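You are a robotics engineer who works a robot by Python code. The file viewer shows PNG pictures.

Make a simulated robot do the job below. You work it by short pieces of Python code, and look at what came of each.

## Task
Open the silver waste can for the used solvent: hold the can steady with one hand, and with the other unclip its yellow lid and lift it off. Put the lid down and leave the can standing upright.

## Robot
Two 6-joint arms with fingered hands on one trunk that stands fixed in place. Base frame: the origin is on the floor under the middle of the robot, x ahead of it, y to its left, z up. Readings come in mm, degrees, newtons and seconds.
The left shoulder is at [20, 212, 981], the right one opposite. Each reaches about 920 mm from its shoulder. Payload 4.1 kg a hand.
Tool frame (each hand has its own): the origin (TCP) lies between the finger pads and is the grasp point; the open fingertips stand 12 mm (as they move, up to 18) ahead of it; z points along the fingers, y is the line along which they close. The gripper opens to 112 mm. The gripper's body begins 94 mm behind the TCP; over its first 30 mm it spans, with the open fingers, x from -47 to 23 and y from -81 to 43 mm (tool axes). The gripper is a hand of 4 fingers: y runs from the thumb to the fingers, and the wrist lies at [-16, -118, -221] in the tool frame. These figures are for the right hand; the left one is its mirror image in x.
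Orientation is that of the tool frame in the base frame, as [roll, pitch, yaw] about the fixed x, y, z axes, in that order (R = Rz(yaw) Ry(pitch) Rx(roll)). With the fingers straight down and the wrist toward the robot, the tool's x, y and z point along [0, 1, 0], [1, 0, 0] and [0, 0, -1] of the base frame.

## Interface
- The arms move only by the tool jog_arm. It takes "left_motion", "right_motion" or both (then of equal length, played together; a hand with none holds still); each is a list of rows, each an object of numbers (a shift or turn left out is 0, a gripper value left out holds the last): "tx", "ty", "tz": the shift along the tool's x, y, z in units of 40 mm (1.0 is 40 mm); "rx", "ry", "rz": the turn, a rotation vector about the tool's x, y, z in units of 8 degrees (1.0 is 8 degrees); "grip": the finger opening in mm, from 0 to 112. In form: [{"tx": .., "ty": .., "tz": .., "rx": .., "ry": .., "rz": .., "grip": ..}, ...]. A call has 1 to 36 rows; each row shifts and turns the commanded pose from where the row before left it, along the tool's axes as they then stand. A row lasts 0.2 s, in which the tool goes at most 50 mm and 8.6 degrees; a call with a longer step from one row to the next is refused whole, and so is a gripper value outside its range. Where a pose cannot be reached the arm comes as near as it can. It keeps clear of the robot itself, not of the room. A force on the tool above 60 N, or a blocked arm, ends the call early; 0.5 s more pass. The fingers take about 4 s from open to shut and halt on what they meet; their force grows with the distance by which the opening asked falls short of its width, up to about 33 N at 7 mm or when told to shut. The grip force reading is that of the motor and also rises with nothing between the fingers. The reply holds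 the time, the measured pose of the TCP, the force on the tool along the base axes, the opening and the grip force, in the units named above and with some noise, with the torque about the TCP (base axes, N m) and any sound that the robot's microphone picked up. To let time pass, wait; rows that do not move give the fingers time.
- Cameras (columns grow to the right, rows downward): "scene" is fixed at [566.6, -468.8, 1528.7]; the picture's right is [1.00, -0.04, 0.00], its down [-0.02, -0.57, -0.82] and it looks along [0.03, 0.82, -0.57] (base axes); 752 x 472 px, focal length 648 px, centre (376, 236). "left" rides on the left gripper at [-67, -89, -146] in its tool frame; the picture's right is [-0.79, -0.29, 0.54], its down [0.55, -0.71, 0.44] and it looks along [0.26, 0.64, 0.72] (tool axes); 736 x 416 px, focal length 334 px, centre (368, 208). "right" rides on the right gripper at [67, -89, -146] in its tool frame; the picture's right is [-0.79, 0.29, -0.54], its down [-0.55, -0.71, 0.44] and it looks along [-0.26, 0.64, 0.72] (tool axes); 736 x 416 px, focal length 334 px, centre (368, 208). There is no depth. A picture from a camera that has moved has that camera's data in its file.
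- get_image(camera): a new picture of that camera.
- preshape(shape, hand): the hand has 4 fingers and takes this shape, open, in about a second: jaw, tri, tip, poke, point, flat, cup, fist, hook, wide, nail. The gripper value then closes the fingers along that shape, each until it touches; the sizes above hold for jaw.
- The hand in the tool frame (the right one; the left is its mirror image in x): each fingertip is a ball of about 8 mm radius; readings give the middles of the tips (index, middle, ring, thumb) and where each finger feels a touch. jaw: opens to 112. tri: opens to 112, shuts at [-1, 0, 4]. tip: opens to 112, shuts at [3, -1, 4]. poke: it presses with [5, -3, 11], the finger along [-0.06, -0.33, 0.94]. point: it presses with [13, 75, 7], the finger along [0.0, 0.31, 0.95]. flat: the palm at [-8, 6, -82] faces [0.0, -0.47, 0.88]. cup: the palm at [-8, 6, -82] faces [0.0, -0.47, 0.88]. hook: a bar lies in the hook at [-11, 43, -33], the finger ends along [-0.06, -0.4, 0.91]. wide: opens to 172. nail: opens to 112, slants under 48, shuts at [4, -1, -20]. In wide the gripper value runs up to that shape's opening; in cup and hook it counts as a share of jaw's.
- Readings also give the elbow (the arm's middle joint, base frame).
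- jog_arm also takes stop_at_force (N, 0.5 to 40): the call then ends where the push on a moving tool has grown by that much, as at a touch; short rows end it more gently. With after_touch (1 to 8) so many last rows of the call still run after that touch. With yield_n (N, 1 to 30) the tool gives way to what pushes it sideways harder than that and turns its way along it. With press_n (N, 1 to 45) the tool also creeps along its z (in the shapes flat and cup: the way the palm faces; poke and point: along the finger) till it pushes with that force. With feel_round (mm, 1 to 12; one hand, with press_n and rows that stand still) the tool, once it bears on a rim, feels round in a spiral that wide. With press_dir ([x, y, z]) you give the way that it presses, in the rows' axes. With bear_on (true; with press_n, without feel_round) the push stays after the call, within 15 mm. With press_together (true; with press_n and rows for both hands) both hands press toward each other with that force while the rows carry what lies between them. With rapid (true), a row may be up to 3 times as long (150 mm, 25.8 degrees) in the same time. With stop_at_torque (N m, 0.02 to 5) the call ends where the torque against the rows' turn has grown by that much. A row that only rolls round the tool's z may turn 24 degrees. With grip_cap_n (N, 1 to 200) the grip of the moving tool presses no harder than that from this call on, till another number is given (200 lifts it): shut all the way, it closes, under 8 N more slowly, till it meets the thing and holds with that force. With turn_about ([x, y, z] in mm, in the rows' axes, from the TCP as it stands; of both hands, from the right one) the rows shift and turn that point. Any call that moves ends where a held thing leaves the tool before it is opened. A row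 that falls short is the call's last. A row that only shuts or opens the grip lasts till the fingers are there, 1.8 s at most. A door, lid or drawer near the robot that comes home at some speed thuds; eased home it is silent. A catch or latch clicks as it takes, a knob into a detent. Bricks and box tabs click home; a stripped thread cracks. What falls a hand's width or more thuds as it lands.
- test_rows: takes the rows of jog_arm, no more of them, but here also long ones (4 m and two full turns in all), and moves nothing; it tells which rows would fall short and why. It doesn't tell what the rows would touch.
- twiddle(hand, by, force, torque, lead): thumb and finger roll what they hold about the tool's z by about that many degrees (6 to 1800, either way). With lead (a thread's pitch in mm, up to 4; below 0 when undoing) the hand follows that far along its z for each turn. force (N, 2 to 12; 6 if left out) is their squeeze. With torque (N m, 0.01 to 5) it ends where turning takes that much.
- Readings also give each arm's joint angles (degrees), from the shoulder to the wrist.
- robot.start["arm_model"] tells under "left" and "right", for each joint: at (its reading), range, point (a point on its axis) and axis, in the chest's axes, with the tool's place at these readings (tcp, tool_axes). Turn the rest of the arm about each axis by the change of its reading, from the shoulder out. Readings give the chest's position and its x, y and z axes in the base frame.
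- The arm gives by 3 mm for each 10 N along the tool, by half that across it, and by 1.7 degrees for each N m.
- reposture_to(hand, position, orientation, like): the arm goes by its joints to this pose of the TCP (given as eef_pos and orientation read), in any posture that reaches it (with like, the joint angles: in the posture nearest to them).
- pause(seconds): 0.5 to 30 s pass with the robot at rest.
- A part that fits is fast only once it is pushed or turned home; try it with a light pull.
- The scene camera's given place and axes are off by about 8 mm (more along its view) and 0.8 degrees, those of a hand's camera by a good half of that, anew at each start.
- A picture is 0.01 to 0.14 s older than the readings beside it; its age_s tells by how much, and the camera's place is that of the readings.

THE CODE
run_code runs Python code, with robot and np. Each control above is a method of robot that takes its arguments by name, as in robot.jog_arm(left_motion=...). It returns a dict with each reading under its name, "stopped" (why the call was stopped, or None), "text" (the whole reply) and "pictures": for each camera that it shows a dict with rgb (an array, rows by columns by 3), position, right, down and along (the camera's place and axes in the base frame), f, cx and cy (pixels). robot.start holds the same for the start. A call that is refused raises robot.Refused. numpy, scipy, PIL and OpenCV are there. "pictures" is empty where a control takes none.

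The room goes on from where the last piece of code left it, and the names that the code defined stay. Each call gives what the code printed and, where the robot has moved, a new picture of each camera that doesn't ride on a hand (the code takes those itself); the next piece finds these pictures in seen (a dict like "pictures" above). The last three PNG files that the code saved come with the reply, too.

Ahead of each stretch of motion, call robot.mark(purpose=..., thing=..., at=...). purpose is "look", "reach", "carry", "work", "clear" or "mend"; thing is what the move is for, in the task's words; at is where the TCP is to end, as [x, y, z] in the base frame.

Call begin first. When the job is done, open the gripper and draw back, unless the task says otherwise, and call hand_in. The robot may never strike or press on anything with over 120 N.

Request:
begin()

```text
The code runs in /workdir/runs/start0.
clock: 0.0
left_eef_pos: [361.8, 289.3, 1190.2]
left_orientation: [179.9, 0.0, 101.5]
left_ft_force: [-0.8, -0.7, 0.4]
left_torque: [-0.01, 0.01, -0.01]
left_finger_gap: 111.7
left_gripper_force: 0.1
left_shape: jaw
left_fingertips: [[-11.7, 63.0, 3.4], [10.7, 64.5, 4.5], [34.2, 64.2, -0.6], [-0.6, -64.4, 2.8]]
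left_joint angles: [-31.3, -13.5, 0.0, 107.8, -42.9, 69.3, 45.9]
left_elbow: [-23.8, 361.3, 1320.5]
right_eef_pos: [487.8, -140.7, 1163.3]
right_orientation: [180.0, 0.0, 101.6]
right_ft_force: [-0.2, 0.2, 0.7]
right_torque: [-0.01, -0.01, 0.02]
right_finger_gap: 111.7
right_gripper_force: 0.0
right_shape: jaw
right_fingertips: [[12.1, 63.1, 4.2], [-10.7, 64.4, 3.5], [-34.5, 64.3, -0.3], [-0.1, -64.3, 1.9]]
right_joint angles: [-33.0, 9.9, 0.0, 92.6, -33.6, 55.3, 28.9]
right_elbow: [105.2, -284.1, 1336.0]
chest position: [-0.7, -0.6, 980.2]
chest axes: [[1.0, 0.0, 0.0], [0.0, 1.0, 0.0], [0.0, 0.0, 1.0]]
at 0 s; pictures: scene
```

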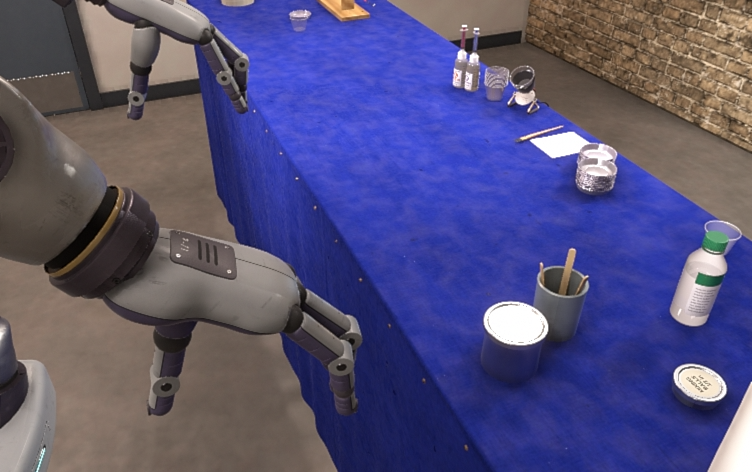

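```python
from PIL import Image
import json
print(robot.start.keys())
for k,v in robot.start.items():
    if k not in('pictures','text'): print(k, v)
pics={}
for c in ['scene','left','right']:
    r=robot.get_image(camera=c)
    p=r['pictures'][c]; pics[c]=p
    print(c,{k:v for k,v in p.items() if k!='rgb'})
    im=Image.fromarray(p['rgb']); im=im.resize((im.width*2,im.height*2),Image.LANCZOS); im.save(f'{c}0.png')
```

```text
dict_keys(['stopped', 'text', 'clock', 'left_eef_pos', 'left_orientation', 'left_ft_force', 'left_torque', 'left_finger_gap', 'left_gripper_force', 'left_shape', 'left_fingertips', 'left_joint angles', 'left_elbow', 'right_eef_pos', 'right_orientation', 'right_ft_force', 'right_torque', 'right_finger_gap', 'right_gripper_force', 'right_shape', 'right_fingertips', 'right_joint angles', 'right_elbow', 'chest position', 'chest axes', 'pictures', 'arm_model'])
stopped None
clock 0.0
left_eef_pos [361.8, 289.3, 1190.2]
left_orientation [179.9, 0.0, 101.5]
left_ft_force [-0.8, -0.7, 0.4]
left_torque [-0.01, 0.01, -0.01]
left_finger_gap 111.7
left_gripper_force 0.1
left_shape jaw
left_fingertips [[-11.7, 63.0, 3.4], [10.7, 64.5, 4.5], [34.2, 64.2, -0.6], [-0.6, -64.4, 2.8]]
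left_joint angles [-31.3, -13.5, 0.0, 107.8, -42.9, 69.3, 45.9]
left_elbow [-23.8, 361.3, 1320.5]
right_eef_pos [487.8, -140.7, 1163.3]
right_orientation [180.0, 0.0, 101.6]
right_ft_force [-0.2, 0.2, 0.7]
right_torque [-0.01, -0.01, 0.02]
right_finger_gap 111.7
right_gripper_force 0.0
right_shape jaw
right_fingertips [[12.1, 63.1, 4.2], [-10.7, 64.4, 3.5], [-34.5, 64.3, -0.3], [-0.1, -64.3, 1.9]]
right_joint angles [-33.0, 9.9, 0.0, 92.6, -33.6, 55.3, 28.9]
right_elbow [105.2, -284.1, 1336.0]
chest position [-0.7, -0.6, 980.2]
chest axes [[1.0, 0.0, 0.0], [0.0, 1.0, 0.0], [0.0, 0.0, 1.0]]
arm_model {'left': {'at': [-31.29, -13.53, 0.0, 107.76, -42.93, 69.25, 45.94], 'range': [[-129.0, 129.0], [-84.0, 118.0], [0.0, 0.0], [2.0, 147.0], [-164.0, 164.0], [-115.0, 115.0], [-172.0, 172.0]], 'point': [[20.0, 156.6, -151.4], [20.0, 211.9, 0.0], [-2.3, 261.9, 97.3], [-24.2, 364.2, 338.7], [54.6, 329.3, 383.0], [243.8, 281.4, 430.7], [285.1, 289.8, 374.8]], 'axis': [[0.0, 0.3429, 0.9394], [0.5195, 0.8027, -0.293], [0.0, 0.0, 0.0], [0.5195, 0.8027, -0.293], [-0.8522, 0.5119, -0.1084], [0.4232, 0.7962, 0.4325], [-0.5896, -0.1204, 0.7987]], 'slides': [False, False, False, False, False, False, False], 'tcp': [362.9, 288.9, 209.4], 'tool_axes': [[-0.2, 0.9798, 0.0001], [0.9798, 0.2, -0.0001], [-0.0001, 0.0, -1.0]]}, 'right': {'at': [-32.99, 9.94, 0.0, 92.58, -33.63, 55.31, 28.94], 'range': [[-129.0, 129.0], [-84.0, 118.0], [0.0, 0.0], [2.0, 147.0], [-164.0, 164.0], [-115.0, 115.0], [-172.0, 172.0]], 'point': [[20.0, -156.6, -151.4], [20.0, -211.9, 0.0], [36.2, -239.8, 106.9], [103.9, -284.3, 357.2], [184.1, -240.9, 390.1], [375.1, -180.2, 404.2], [416.3, -171.7, 348.3]], 'axis': [[0.0, 0.3429, -0.9394], [-0.5445, 0.7879, 0.2876], [0.0, 0.0, 0.0], [-0.5445, 0.7879, 0.2876], [0.8188, 0.5736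, -0.0214], [-0.5541, 0.78, -0.2909], [0.5895, 0.1209, -0.7987]], 'slides': [False, False, False, False, False, False, False], 'tcp': [487.5, -140.3, 182.8], 'tool_axes': [[-0.2004, 0.9797, 0.0004], [0.9797, 0.2004, -0.0001], [-0.0002, 0.0004, -1.0]]}}
scene {'position': array([ 566.6, -468.8, 1528.7]), 'right': array([ 0.9991, -0.0424,  0.    ]), 'down': array([-0.0242, -0.5701, -0.8212]), 'along': array([ 0.0348,  0.8205, -0.5706]), 'f': 648.4, 'cx': 376.0, 'cy': 236.0, 'age_s': 0.083}
left {'position': array([ 289.3,  205.3, 1335.9]), 'right': array([-0.1228, -0.8331, -0.5392]), 'down': array([-0.807 ,  0.4001, -0.4344]), 'along': array([ 0.5777,  0.3818, -0.7214]), 'f': 334.5, 'cx': 368.0, 'cy': 208.0, 'age_s': 0.044}
right {'position': array([ 386.3,  -92.6, 1311.7]), 'right': array([ 0.4395, -0.7196,  0.5376]), 'down': array([-0.585 , -0.6834, -0.4366]), 'along': array([ 0.6817, -0.1226, -0.7213]), 'f': 334.5, 'cx': 368.0, 'cy': 208.0, 'age_s': 0.021}
at 0 s; pictures: scene0.png, left0.png, right0.png
```

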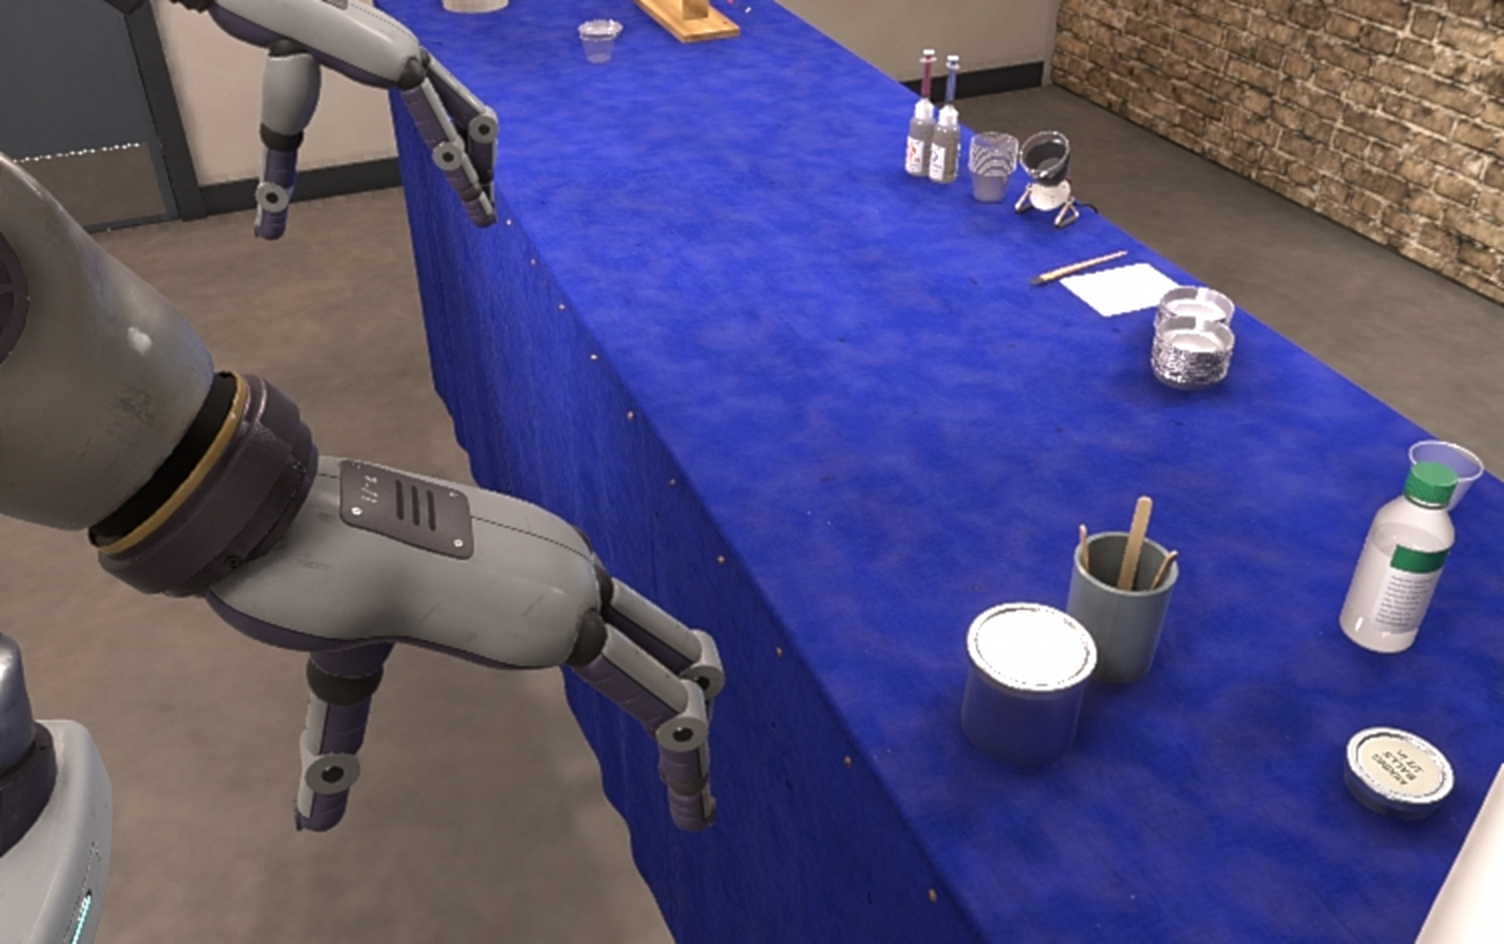

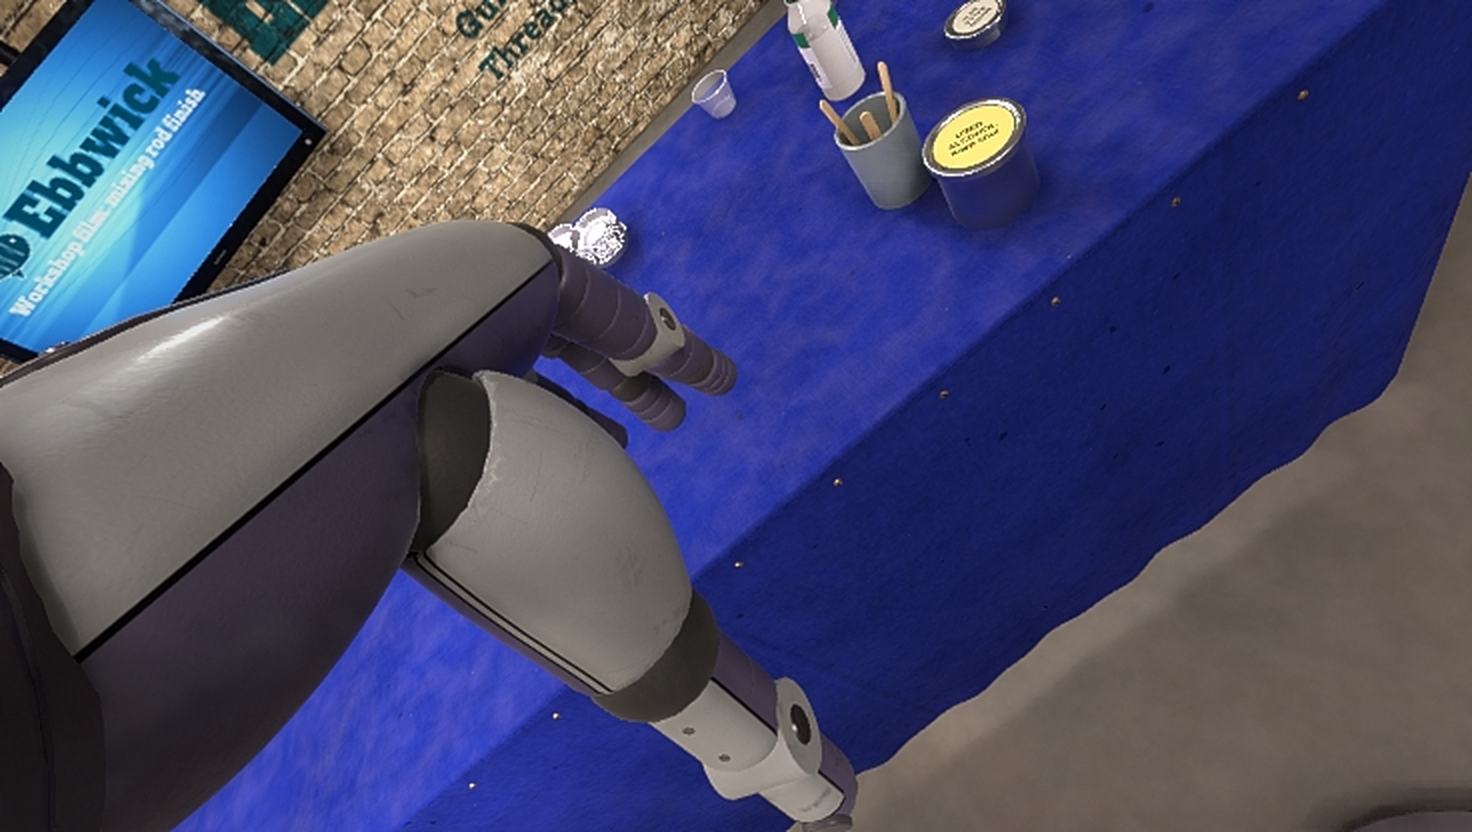

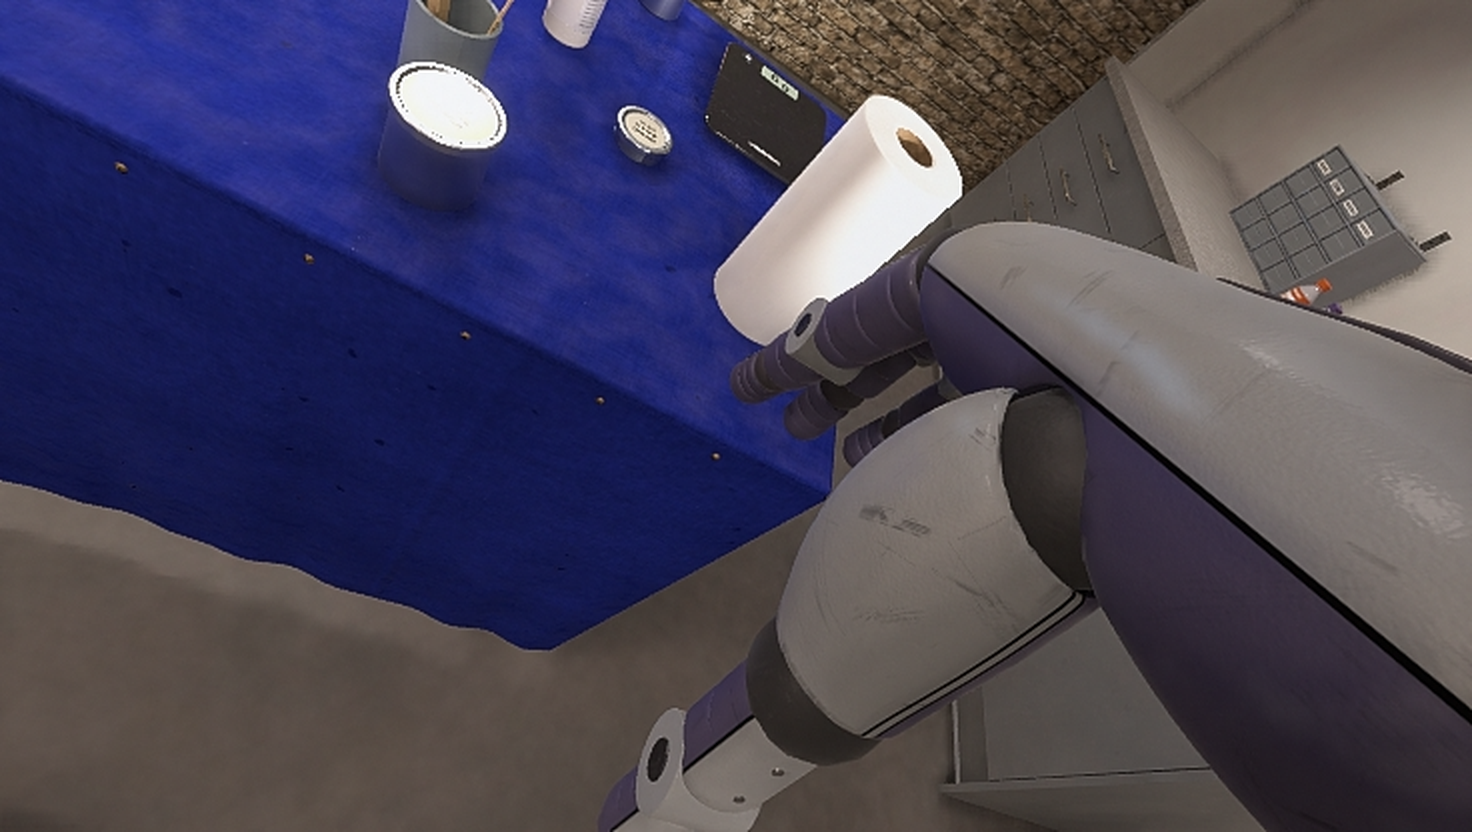

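```python
def crop(p,box,s,name):
    im=Image.fromarray(p['rgb']).crop(box); im=im.resize((im.width*s,im.height*s),Image.BICUBIC); im.save(name); return im
crop(pics['scene'],(465,240,605,400),7,'a.png')
crop(pics['left'],(405,20,535,130),9,'b.png')
crop(pics['right'],(170,0,280,120),9,'c.png')
```

```text
at 0 s; pictures: a.png, b.png, c.png
```

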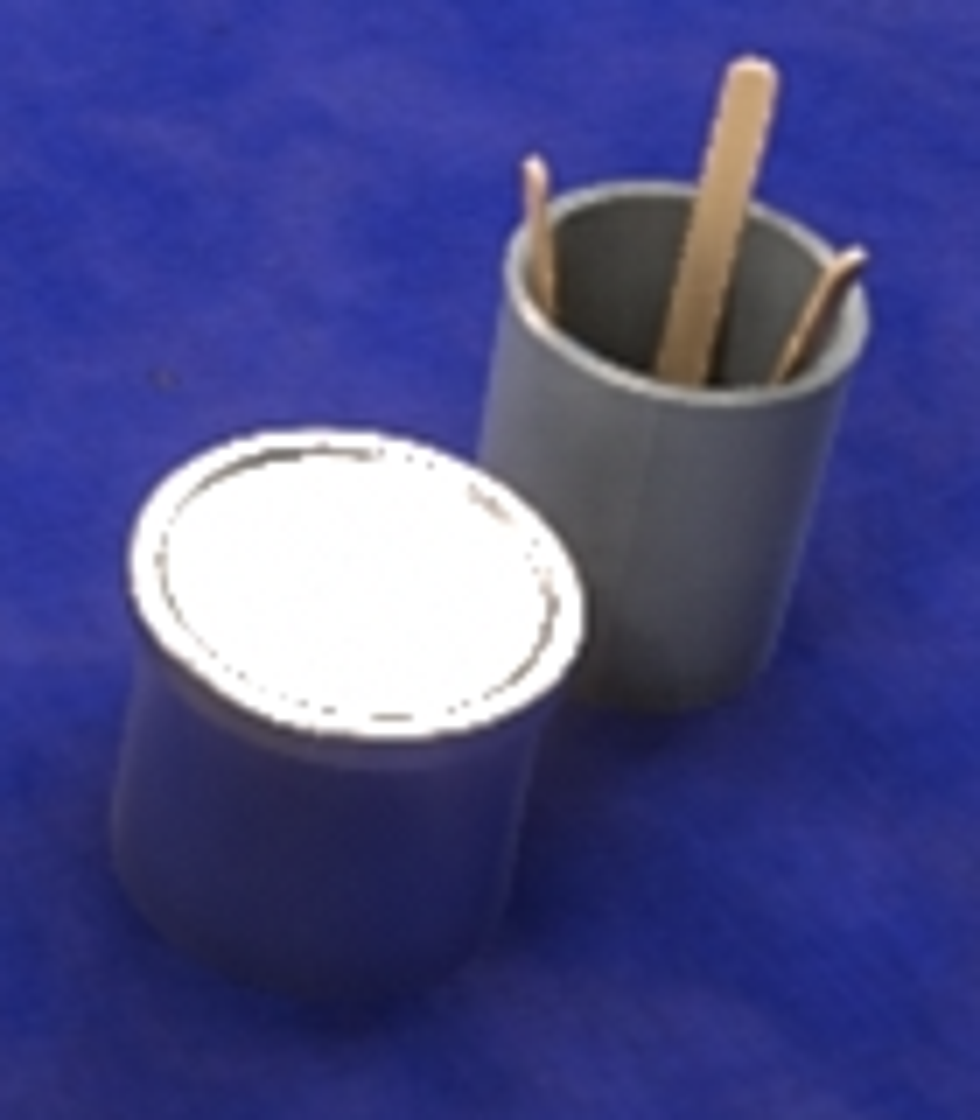

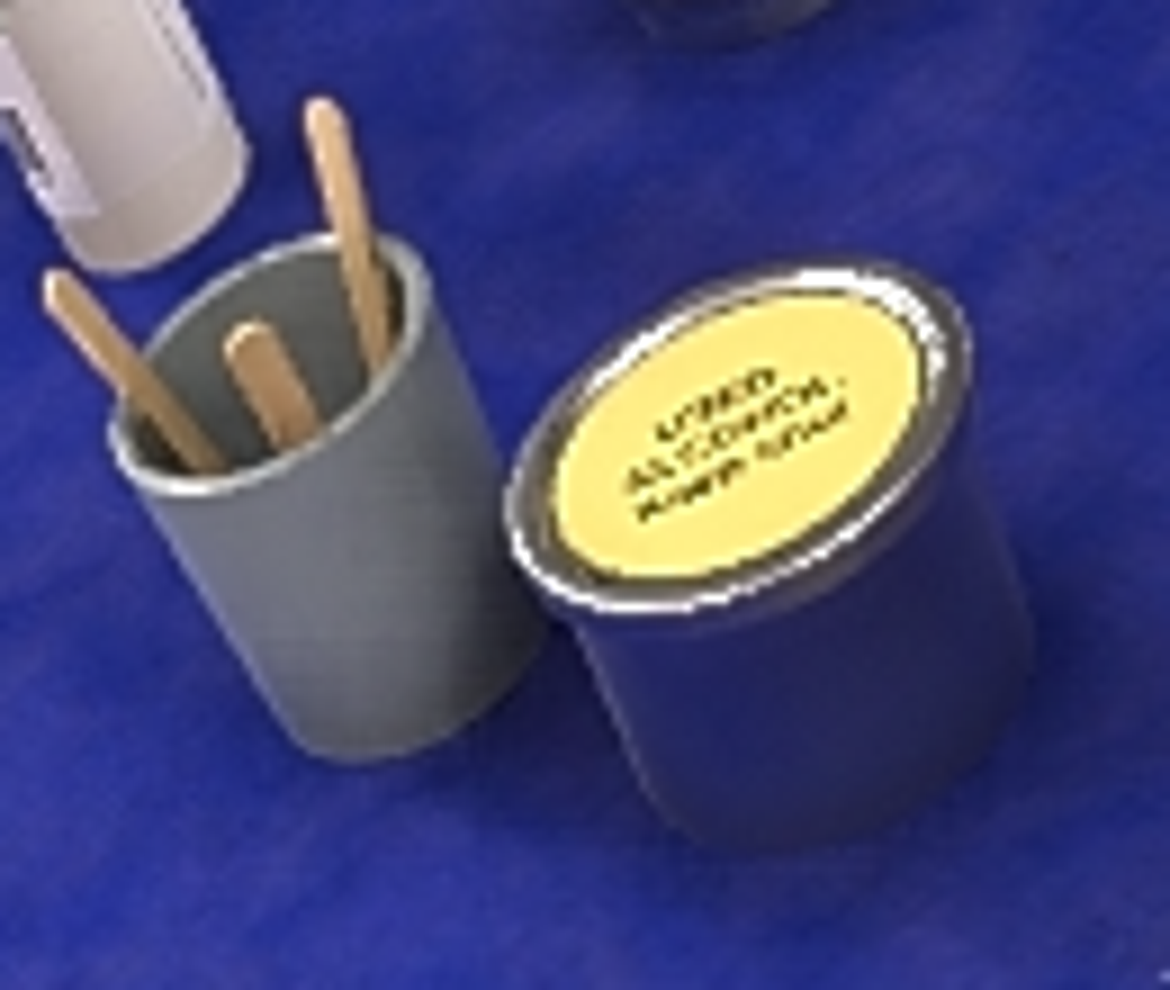

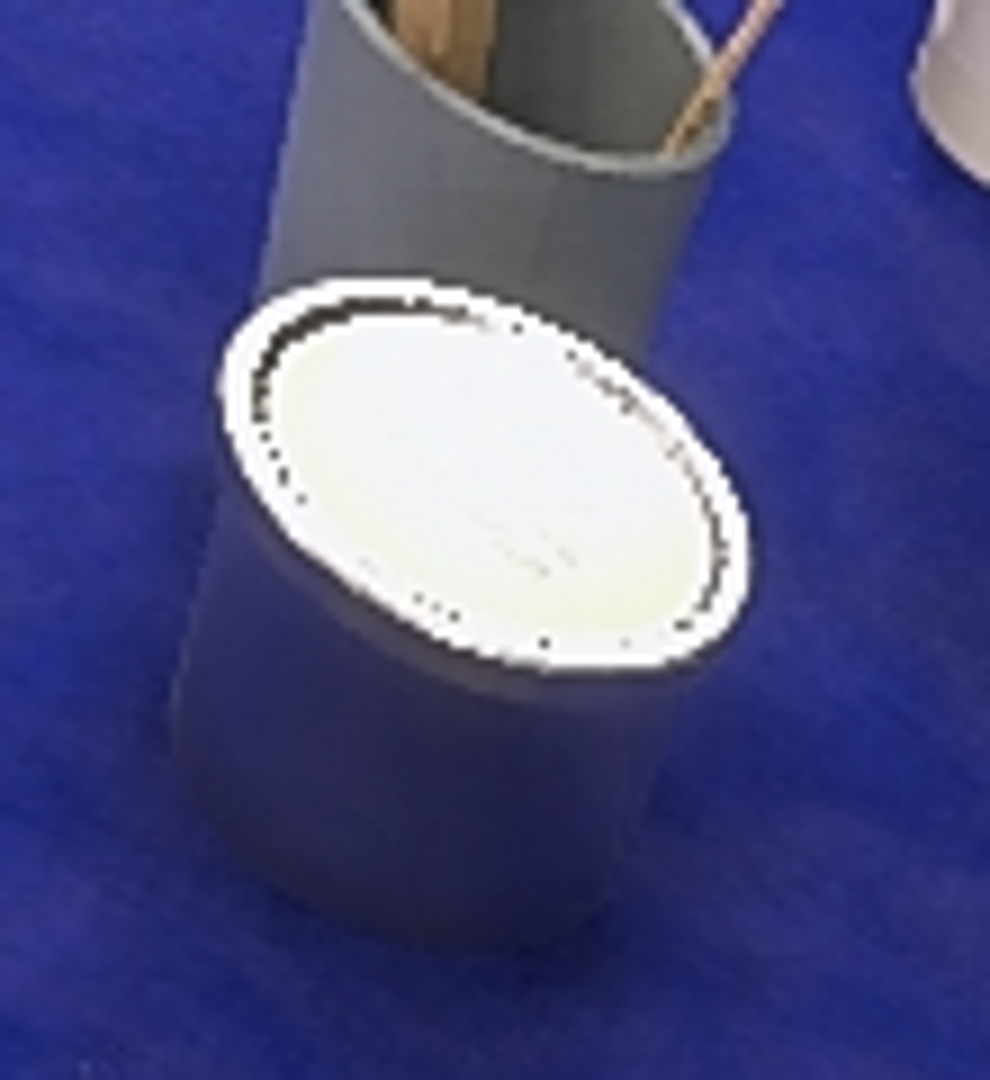

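```python
from scipy.optimize import least_squares
from scipy.spatial.transform import Rotation as Rot
def ray(p,u,v):
    d=p['along']+p['right']*(u-p['cx'])/p['f']+p['down']*(v-p['cy'])/p['f']; return np.array(p['position'],float),d/np.linalg.norm(d)
def proj(p,X):
    d=np.asarray(X,float)-p['position']; z=d@p['along']
    return np.stack([p['cx']+p['f']*(d@p['right'])/z,p['cy']+p['f']*(d@p['down'])/z],-1)
def tri(obs):
    A=np.zeros((3,3));b=np.zeros(3)
    rs=[ray(*o) for o in obs]
    for o,d in rs:
        M=np.eye(3)-np.outer(d,d);A+=M;b+=M@o
    X=np.linalg.solve(A,b)
    return X.round(1),[round(float(np.linalg.norm(np.cross(X-o,d))),1) for o,d in rs]
def onz(p,u,v,z):
    o,d=ray(p,u,v); return o+d*(z-o[2])/d[2]
S,L,R=pics['scene'],pics['left'],pics['right']
sa=lambda x,y:(S,465+x/7,240+y/7)
lb=lambda x,y:(L,405+x/9,20+y/9)
rc=lambda x,y:(R,170+x/9,y/9)
print('lid',tri([sa(357,583),lb(738,436),rc(485,474)]))
print('lid LR',tri([lb(738,436),rc(485,474)]))
print('cup top',tri([sa(686,293),lb(270,362)]))
print('small tin',tri([(S,1400/2,766/2),(L,975/2,17/2),(R,644/2,130/2)]))
print('stick1',tri([sa(752,62),lb(57,275)]))
print('stick2',tri([sa(535,160),lb(248,328)]))
print('stick3',tri([sa(858,252),lb(320,100)]))
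# studs
for u,v in [(932,895),(848,761),(779,651),(721,560),(672,482),(630,415),(594,357)]:
    print(onz(S,u/2,v/2,850).round())
for u,v in [(1303,95),(1176,202),(1056,301),(944,394),(838,482),(738,565)]:
    print(onz(L,u/2,v/2,850).round())
for u,v in [(121,167),(308,258),(465,335),(600,400),(716,457)]:
    print(onz(R,u/2,v/2,850).round())
```

```text
lid (array([775.4, 163.4, 933.6]), [8.4, 5.9, 2.8])
lid LR (array([769.1, 160.6, 934.2]), [1.2, 1.2])
cup top (array([857.1, 232.1, 946.6]), [7.7, 7.7])
small tin (array([1012.7,   99.6,  876.5]), [8.8, 7.3, 2.0])
stick1 (array([873.1, 261.3, 981.4]), [8.5, 8.5])
stick2 (array([820.9, 231.3, 981.5]), [8.1, 8.1])
stick3 (array([876.7, 202.3, 979.2]), [8.3, 8.3])
[701.  40. 850.]
[660. 153. 850.]
[618. 266. 850.]
[577. 379. 850.]
[535. 494. 850.]
[493. 610. 850.]
[451. 726. 850.]
[721. -53. 850.]
[681.  53. 850.]
[643. 159. 850.]
[604. 266. 850.]
[564. 374. 850.]
[525. 483. 850.]
[604. 255. 850.]
[645. 147. 850.]
[686.  39. 850.]
[728. -70. 850.]
[ 769. -179.  850.]
at 0 s; pictures: none, as the robot has not moved
```

```python
def adj(p,w):
    q=dict(p); Rm=Rot.from_rotvec(np.radians(w[3:6])).as_matrix()
    q['position']=np.array(p['position'])+w[:3]
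    for k in('right','down','along'): q[k]=Rm@p[k]
    return q
pts=[ {0:(932/2,895/2),1:(1176/2,202/2),2:(465/2,335/2)},
{0:(848/2,761/2),1:(1056/2,301/2),2:(308/2,258/2)},
{0:(779/2,651/2),1:(944/2,394/2),2:(121/2,167/2)},
{0:(721/2,560/2),1:(838/2,482/2)},{0:(672/2,482/2),1:(738/2,565/2)},{1:(1303/2,95/2),2:(600/2,400/2)},
{0:(594/2,357/2),1:(555/2,716/2)},{0:(562/2,307/2),1:(472/2,786/2)},
{0:sa(357,583)[1:],1:lb(738,436)[1:],2:rc(485,474)[1:]},
{0:sa(686,293)[1:],1:lb(270,362)[1:]},{0:(700,383),1:(975/2,17/2),2:(322,65)},
{0:sa(752,62)[1:],1:lb(57,275)[1:]},{0:sa(535,160)[1:],1:lb(248,328)[1:]},{0:sa(858,252)[1:],1:lb(320,100)[1:]}]
cams=[S,L,R]
X0=np.array([tri([(cams[c],*uv) for c,uv in o.items()])[0] for o in pts])
def res(x):
    cs=[adj(cams[i],x[6*i:6*i+6]) for i in range(3)]
    X=x[18:].reshape(-1,3); r=[]
    for o,P in zip(pts,X):
        for c,uv in o.items(): r+=list((proj(cs[c],P)-uv)/0.5)
    for i,(a,b) in enumerate([(6,.6),(3,.3),(3,.3)]):
        r+=list(x[6*i:6*i+3]/a)+list(x[6*i+3:6*i+6]/b)
    return np.array(r)
sol=least_squares(res,np.r_[np.zeros(18),X0.ravel()])
print(sol.cost); print(sol.x[:18].reshape(3,6).round(2)); print(sol.x[18:].reshape(-1,3).round(1))
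Sa,La,Ra=[adj(cams[i],sol.x[6*i:6*i+6]) for i in range(3)]
import cv2
def enh(p,box,s,name,g=0.6,ch=None):
    a=p['rgb'][box[1]:box[3],box[0]:box[2]].astype(float)/255
    a=(np.clip(a*2.2,0,1)**0.9*255).astype(np.uint8)
    Image.fromarray(a).resize((a.shape[1]*s,a.shape[0]*s),Image.BICUBIC).save(name)
# average several frames to lower noise
def avg(c,n=8):
    ps=[robot.get_image(camera=c)['pictures'][c] for _ in range(n)]
    q=dict(ps[-1]); q['rgb']=np.mean([p['rgb'] for p in ps],0).round().astype(np.uint8)
    for k in('position','right','down','along'): q[k]=np.mean([p[k] for p in ps],0)
    return q
Sv,Lv,Rv=avg('scene'),avg('left'),avg('right')
enh(Sv,(465,240,605,400),7,'a.png');enh(Lv,(405,20,535,130),9,'b.png');enh(Rv,(170,0,280,120),9,'c.png')
```

```text
7.810204129331361
[[ 0.41  1.6  -7.26 -0.57  0.01  0.04]
 [-3.19  0.21  4.04 -0.24 -0.15  0.22]
 [ 3.09 -0.61 -2.22  0.08  0.03 -0.41]]
[[ 702.9   42.9  826.6]
 [ 660.9  156.   827.3]
 [ 618.6  268.8  828.1]
 [ 576.5  382.3  827.8]
 [ 534.2  496.3  828. ]
 [ 749.1  -71.3  822.9]
 [ 450.1  723.9  828.9]
 [ 407.5  837.8  828.2]
 [ 779.1  160.2  928.4]
 [ 860.3  229.9  939.2]
 [1015.2   95.6  873. ]
 [ 876.2  259.8  974.2]
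 [ 824.   229.3  974.3]
 [ 879.5  200.   973. ]]
at 0 s; pictures: a.png, b.png, c.png
```

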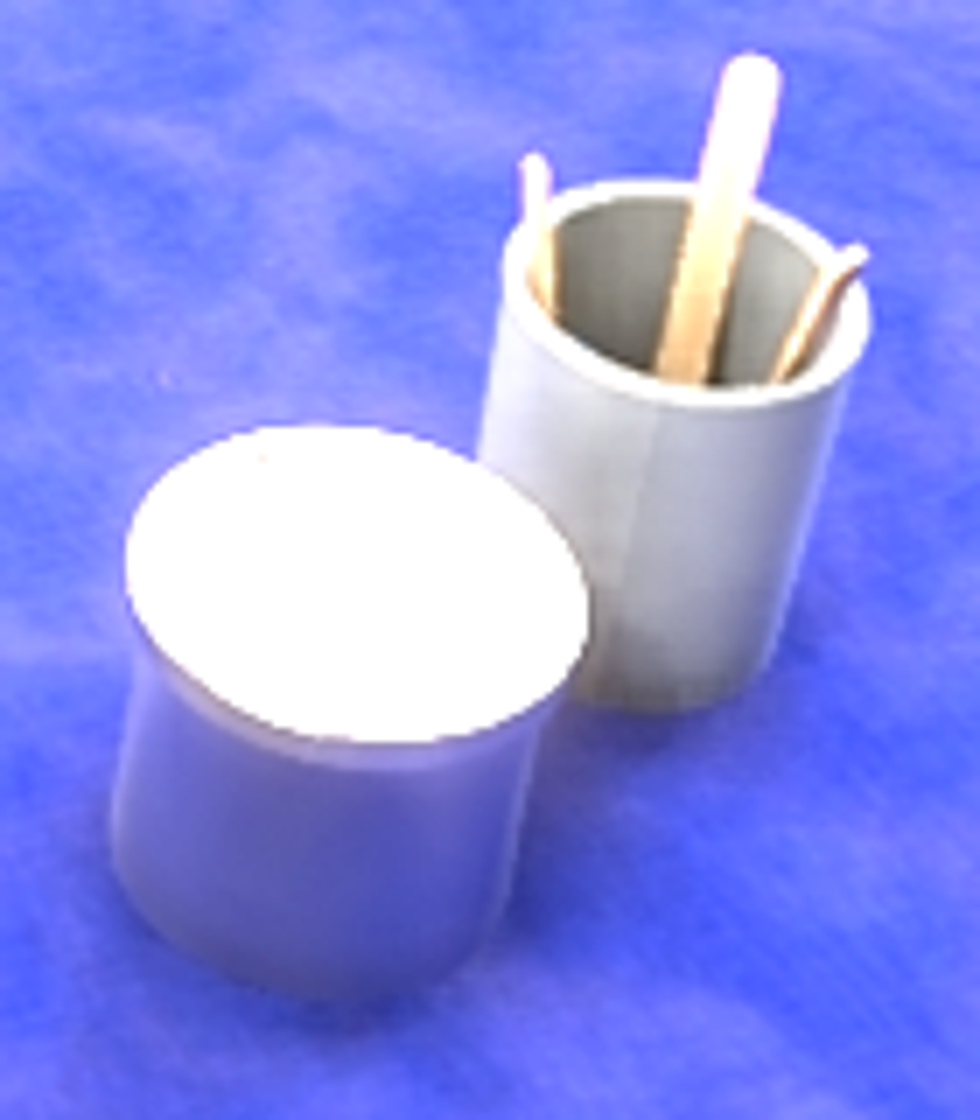

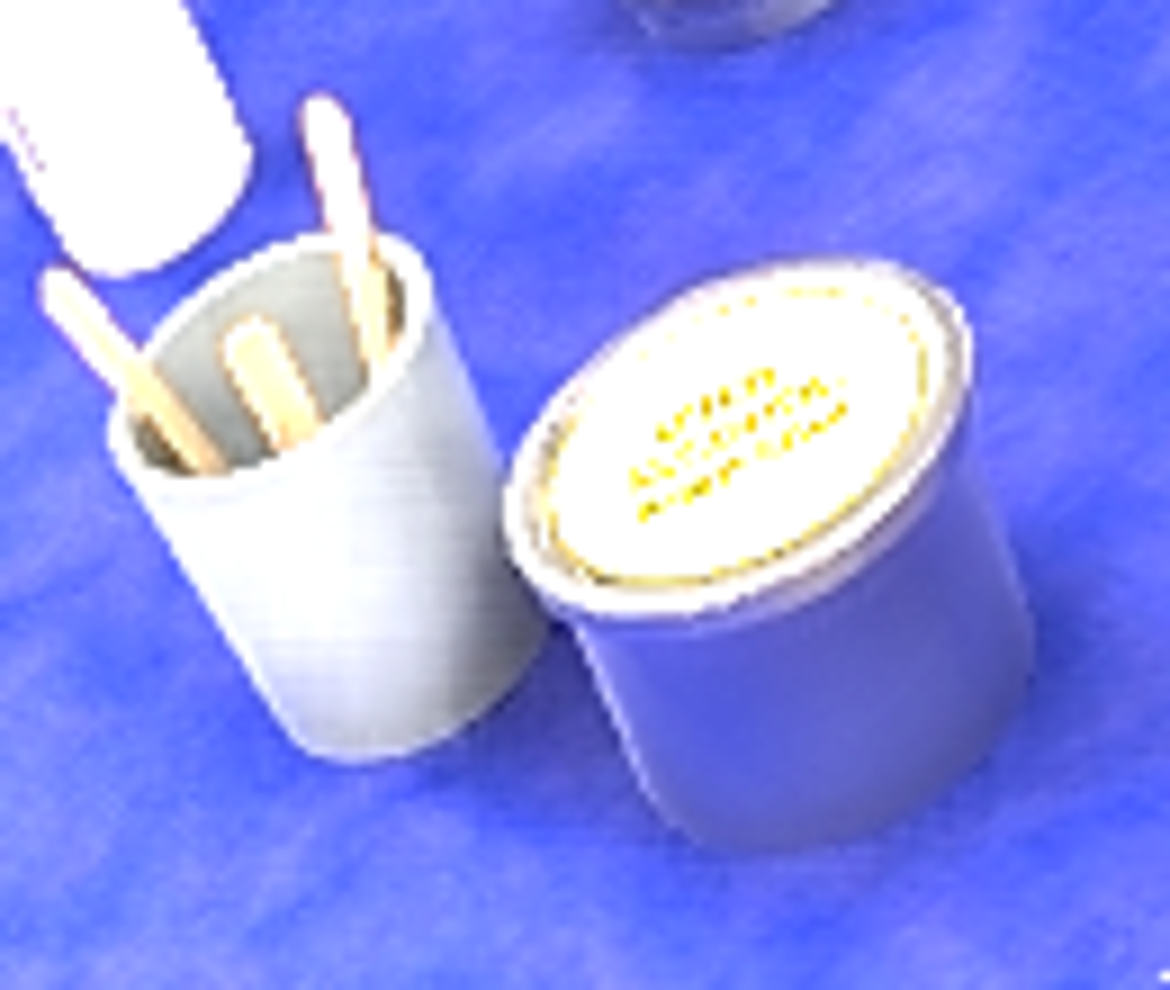

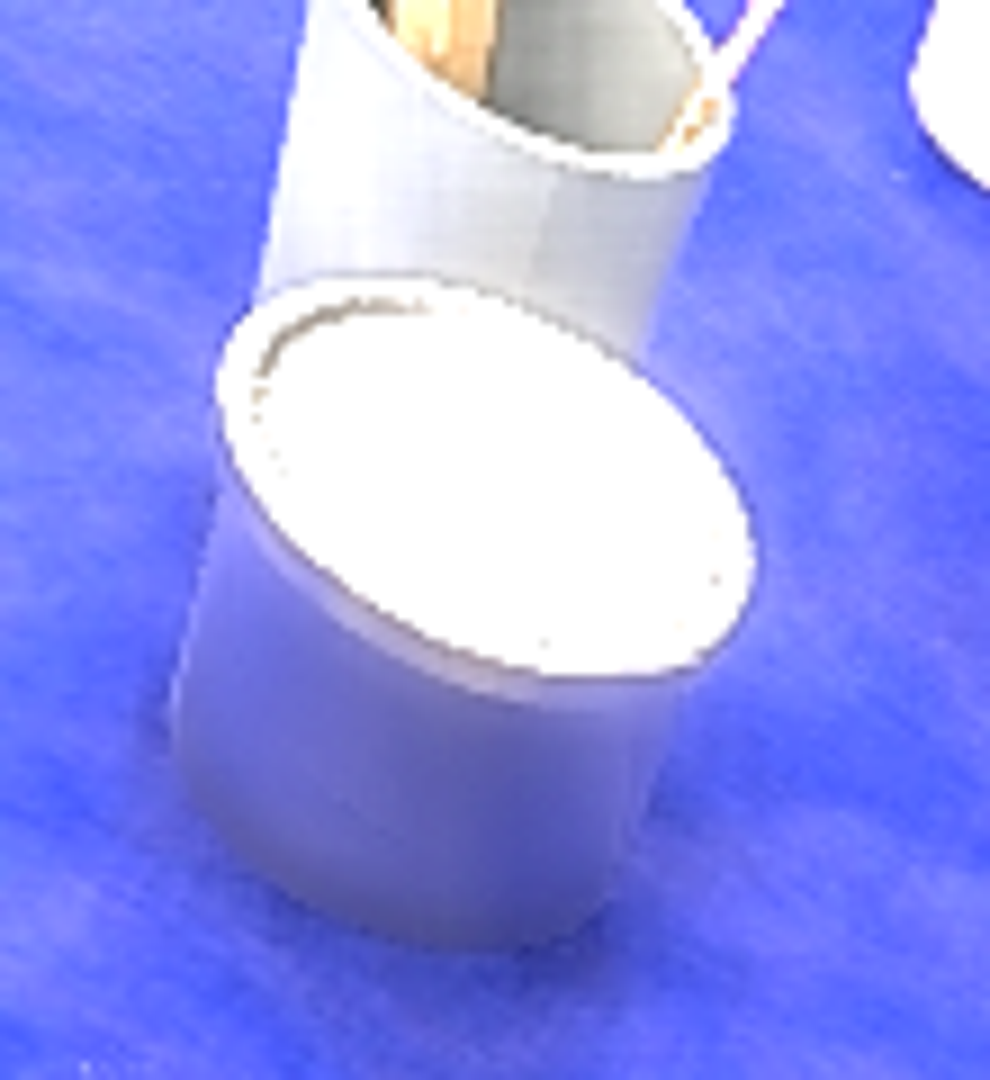

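```python
def Rof(o): return Rot.from_euler('xyz',o,degrees=True).as_matrix()
st=robot.start
def tipsW(r,h): return np.array(r[h+'_eef_pos'])+np.array(r[h+'_fingertips'])@Rof(r[h+'_orientation']).T
from PIL import ImageDraw
def overlay(p,box,s,name,ptsW=(),curves=(),cam=None,gain=1):
    a=np.clip(p['rgb'].astype(float)*gain,0,255).astype(np.uint8)
    im=Image.fromarray(a).crop(box); im=im.resize((im.width*s,im.height*s),Image.BICUBIC); d=ImageDraw.Draw(im)
    cam=cam or p
    for P in ptsW:
        u,v=(proj(cam,P)-box[:2])*s; rr=8*cam['f']/((P-cam['position'])@cam['along'])*s
        d.ellipse([u-2,v-2,u+2,v+2],fill='red'); d.ellipse([u-rr,v-rr,u+rr,v+rr],outline='lime')
    for C in curves:
        uv=(proj(cam,C)-box[:2])*s; d.line([tuple(x) for x in uv],fill='red',width=1)
    im.save(name); return im
T=np.r_[tipsW(st,'left'),tipsW(st,'right')]
overlay(Sv,(100,40,400,440),3,'a.png',T,cam=Sa)
overlay(Lv,(260,120,460,416),4,'b.png',T[:4],cam=L)
overlay(Rv,(280,120,480,416),4,'c.png',T[4:],cam=R)
```

```text
at 0 s; pictures: a.png, b.png, c.png
```

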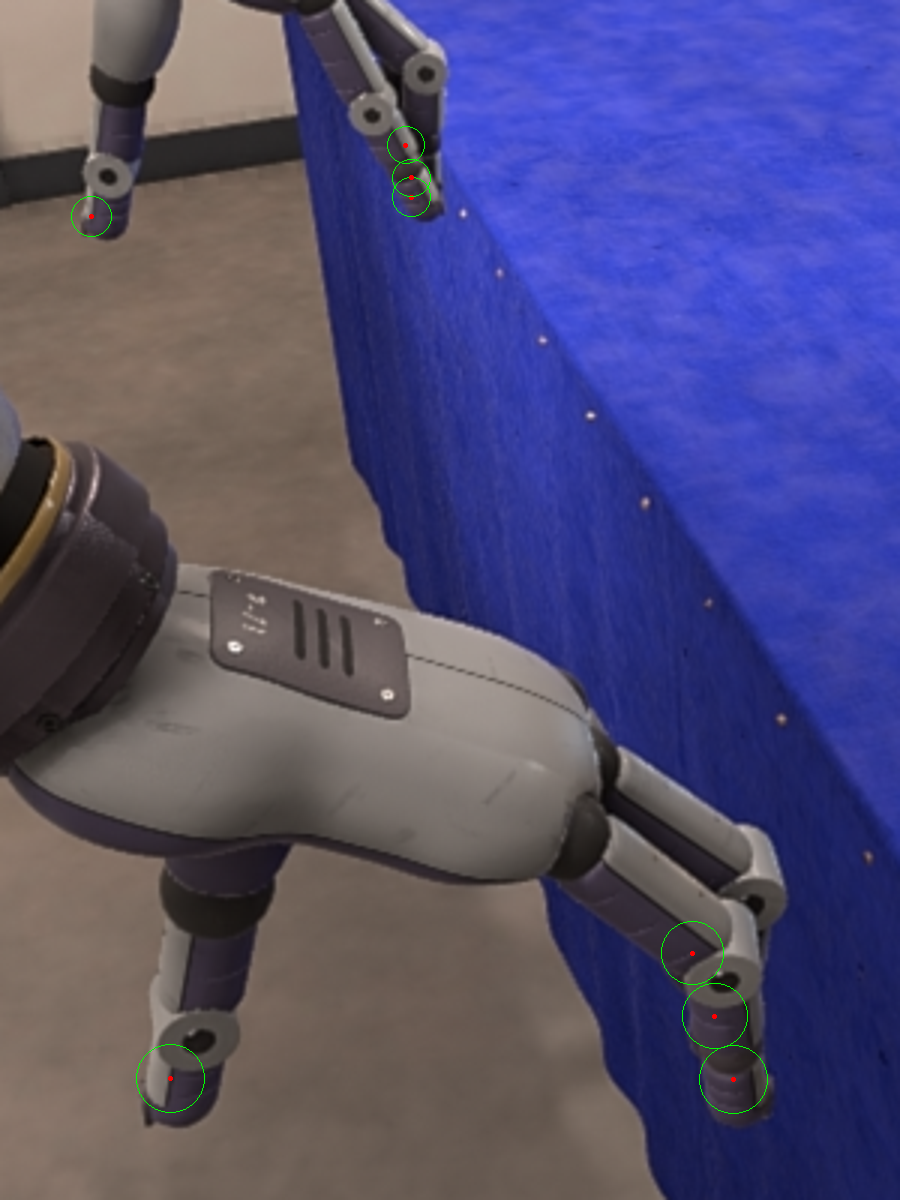

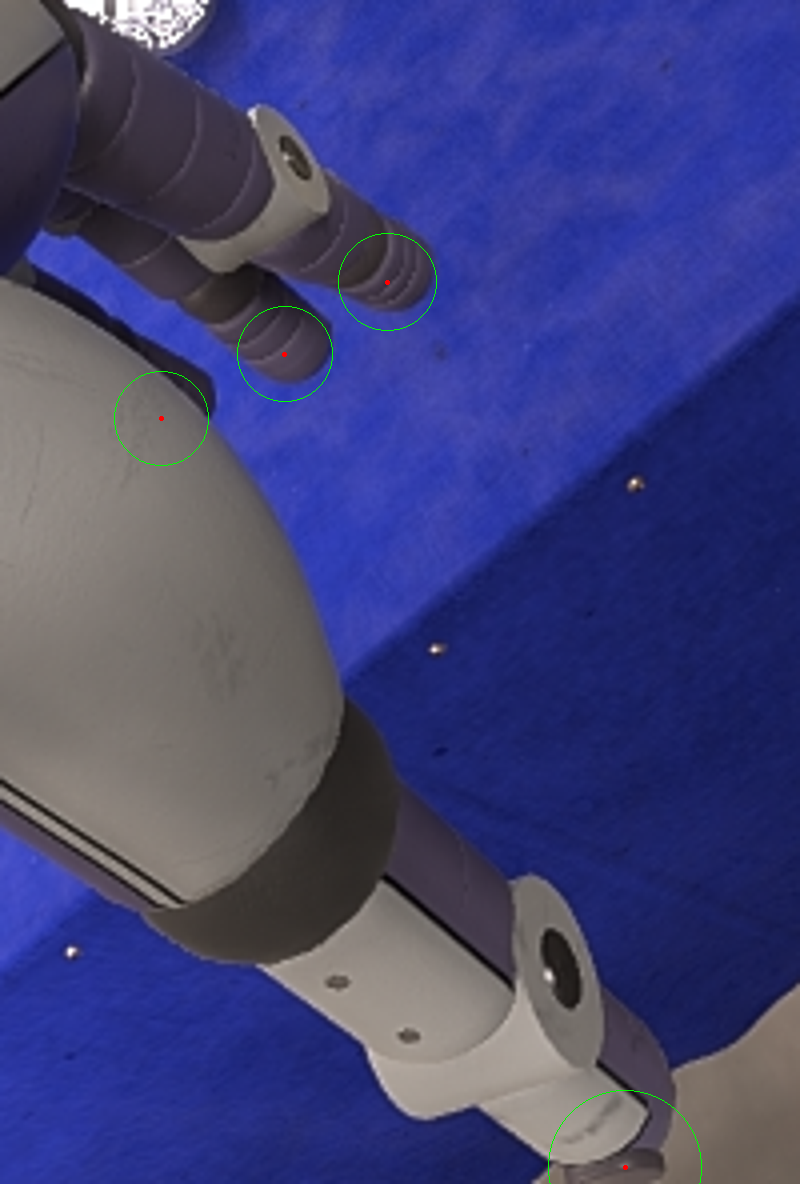

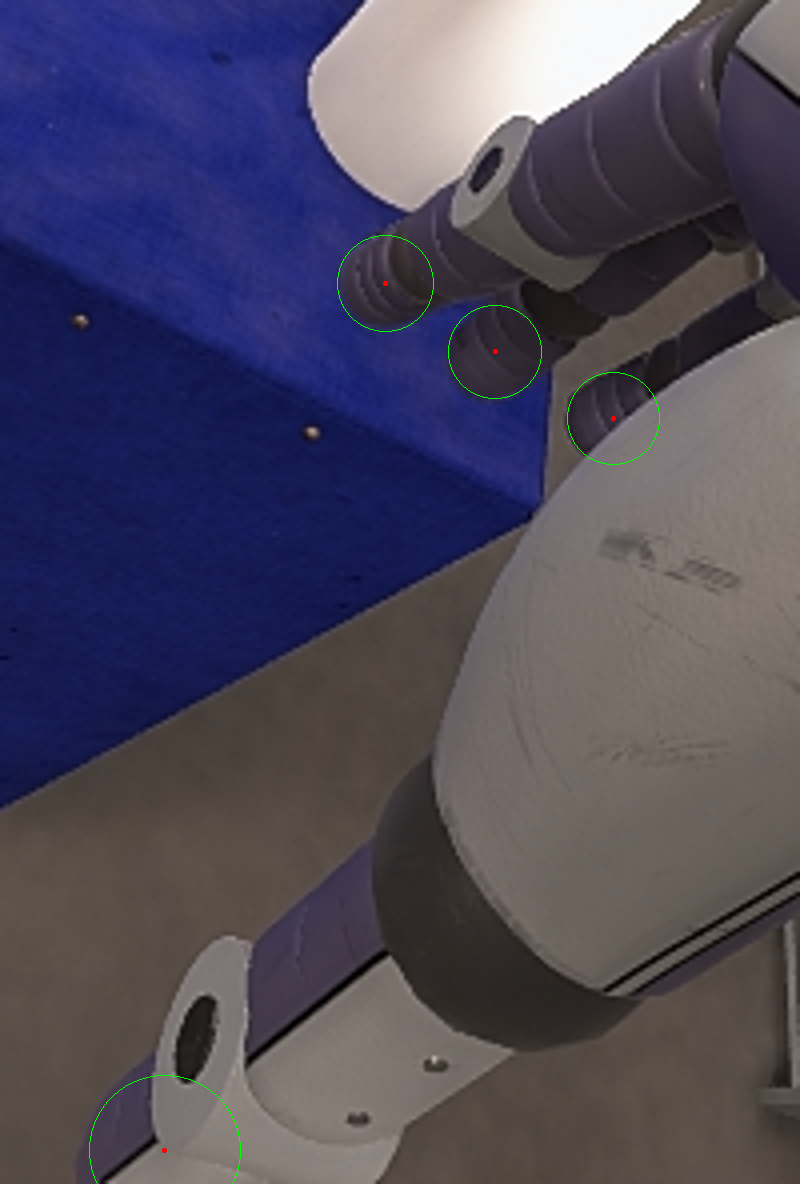

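```python
known=[(0,T[3],(100+108/3,40+218/3)),(0,T[0],(100+424/3,40+203/3)),(0,T[7],(100+183/3,40+1094/3)),(0,T[6],(100+737/3,40+1093/3)),
(1,T[0],(260+392/4,120+265/4)),(1,T[1],(260+290/4,120+338/4)),
(2,T[4],(280+386/4,120+282/4)),(2,T[5],(280+494/4,120+352/4)),(2,T[6],(280+611/4,120+419/4))]
def res2(x):
    r=list(res(x)); cs=[adj(cams[i],x[6*i:6*i+6]) for i in range(3)]
    for c,P,uv in known: r+=list((proj(cs[c],P)-uv)/1.0)
    X=x[18:].reshape(-1,3); r+=list((X[:8,2]-X[:8,2].mean())/0.5)
    return np.array(r)
sol=least_squares(res2,sol.x)
print(sol.cost); W=sol.x[:18].reshape(3,6); print(W.round(2)); print(sol.x[18:].reshape(-1,3).round(1))
Sa,La,Ra=[adj(cams[i],W[i]) for i in range(3)]
def circ(c,r,z,n=200):
    t=np.linspace(0,2*np.pi,n); return np.c_[c[0]+r*np.cos(t),c[1]+r*np.sin(t),np.full(n,z)]
def dcurve(cam,C,uv):
    q=proj(cam,C); a=q[:-1];b=q[1:]; uv=np.array(uv); t=np.clip(((uv-a)*(b-a)).sum(1)/((b-a)**2).sum(1),0,1)
    return np.linalg.norm(a+(b-a)*t[:,None]-uv,axis=1).min()
top=[(Sa,sa(*q)[1:]) for q in [(130,565),(320,430),(586,610),(400,740),(200,680),(500,485)]]+[(La,lb(*q)[1:]) for q in [(505,510),(650,617),(972,350),(840,258),(880,525),(620,345)]]+[(Ra,rc(*q)[1:]) for q in [(220,385),(380,278),(752,560),(600,675),(340,580),(640,372)]]
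bot=[(Sa,sa(*q)[1:]) for q in [(112,840),(170,935),(340,998),(470,955)]]+[(La,lb(*q)[1:]) for q in [(690,840),(780,855),(930,790),(1033,650)]]+[(Ra,rc(*q)[1:]) for q in [(175,750),(260,875),(470,948),(590,910)]]
skirt=[(Sa,sa(*q)[1:]) for q in [(260,745),(380,770)]]+[(La,lb(*q)[1:]) for q in [(800,605),(680,640)]]+[(Ra,rc(*q)[1:]) for q in [(400,660),(520,702)]]
def r3(x):
    cx,cy,zt,rt,zb,rb,zs=x
    return [dcurve(c,circ((cx,cy),rt,zt),uv) for c,uv in top]+[dcurve(c,circ((cx,cy),rb,zb),uv) for c,uv in bot]+[dcurve(c,circ((cx,cy),rt,zs),uv) for c,uv in skirt]
s3=least_squares(r3,[775,160,930,43,845,42,922]); print(s3.x.round(1),np.round(s3.fun,1))
ctop=[(Sa,sa(*q)[1:]) for q in [(503,275),(640,180),(870,320),(730,408)]]+[(La,lb(*q)[1:]) for q in [(108,435),(190,497),(432,285),(350,230)]]+[(Ra,rc(*q)[1:]) for q in [(640,177),(735,105),(450,108)]]
cbot=[(Sa,sa(*q)[1:]) for q in [(650,715),(750,690)]]+[(La,lb(*q)[1:]) for q in [(360,763),(480,712),(300,745)]]
s4=least_squares(lambda x:[dcurve(c,circ(x[:2],x[3],x[2]),uv) for c,uv in ctop]+[dcurve(c,circ(x[:2],x[3],x[4]),uv) for c,uv in cbot],[857,230,942,36,845]); print(s4.x.round(1),np.round(s4.fun,1))
x=s3.x
cur=[circ(x[:2],x[3],x[2]),circ(x[:2],x[5],x[4]),circ(x[:2],x[3],x[6])]
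overlay(Sv,(465,240,605,400),7,'a.png',curves=cur,cam=Sa,gain=1.5);overlay(Lv,(405,20,535,130),9,'b.png',curves=cur,cam=La,gain=1.5);overlay(Rv,(170,0,280,120),9,'c.png',curves=cur,cam=Ra,gain=1.5)
```

```text
17.2074175995473
[[ 1.71  4.75 -1.31 -0.91  0.13  0.44]
 [-6.47 -1.33  5.06 -0.55 -0.17  0.55]
 [ 1.36  0.24 -1.29 -0.14 -0.03 -0.15]]
[[ 698.9   41.9  831. ]
 [ 656.4  154.2  831.1]
 [ 613.8  266.3  831.2]
 [ 570.6  378.6  831.1]
 [ 527.7  491.5  831.1]
 [ 743.   -70.4  831. ]
 [ 442.6  716.7  831.1]
 [ 399.5  827.8  831.1]
 [ 774.2  159.7  931.5]
 [ 854.8  229.6  942.1]
 [1010.    96.4  876.5]
 [ 870.4  259.6  976.8]
 [ 818.7  229.   977.1]
 [ 874.2  200.   975.8]]
[774.7 159.7 932.1  42.4 859.6  38.9 924.5] [0.2 0.1 0.  0.2 0.3 0.3 0.4 0.3 0.2 0.2 0.6 0.6 1.1 0.1 0.3 0.  0.2 1.2
 0.4 0.  0.  0.4 0.5 0.4 0.9 0.2 0.5 0.5 0.2 0.1 0.2 0.1 0.1 0.1 0.1 0.1]
[854.7 229.6 942.7  35.8 860.2] [0.3 0.  0.1 0.  0.4 0.1 0.4 0.4 0.1 0.4 0.2 0.5 0.1 0.1 0.3 0.7]
at 0 s; pictures: a.png, b.png, c.png
```

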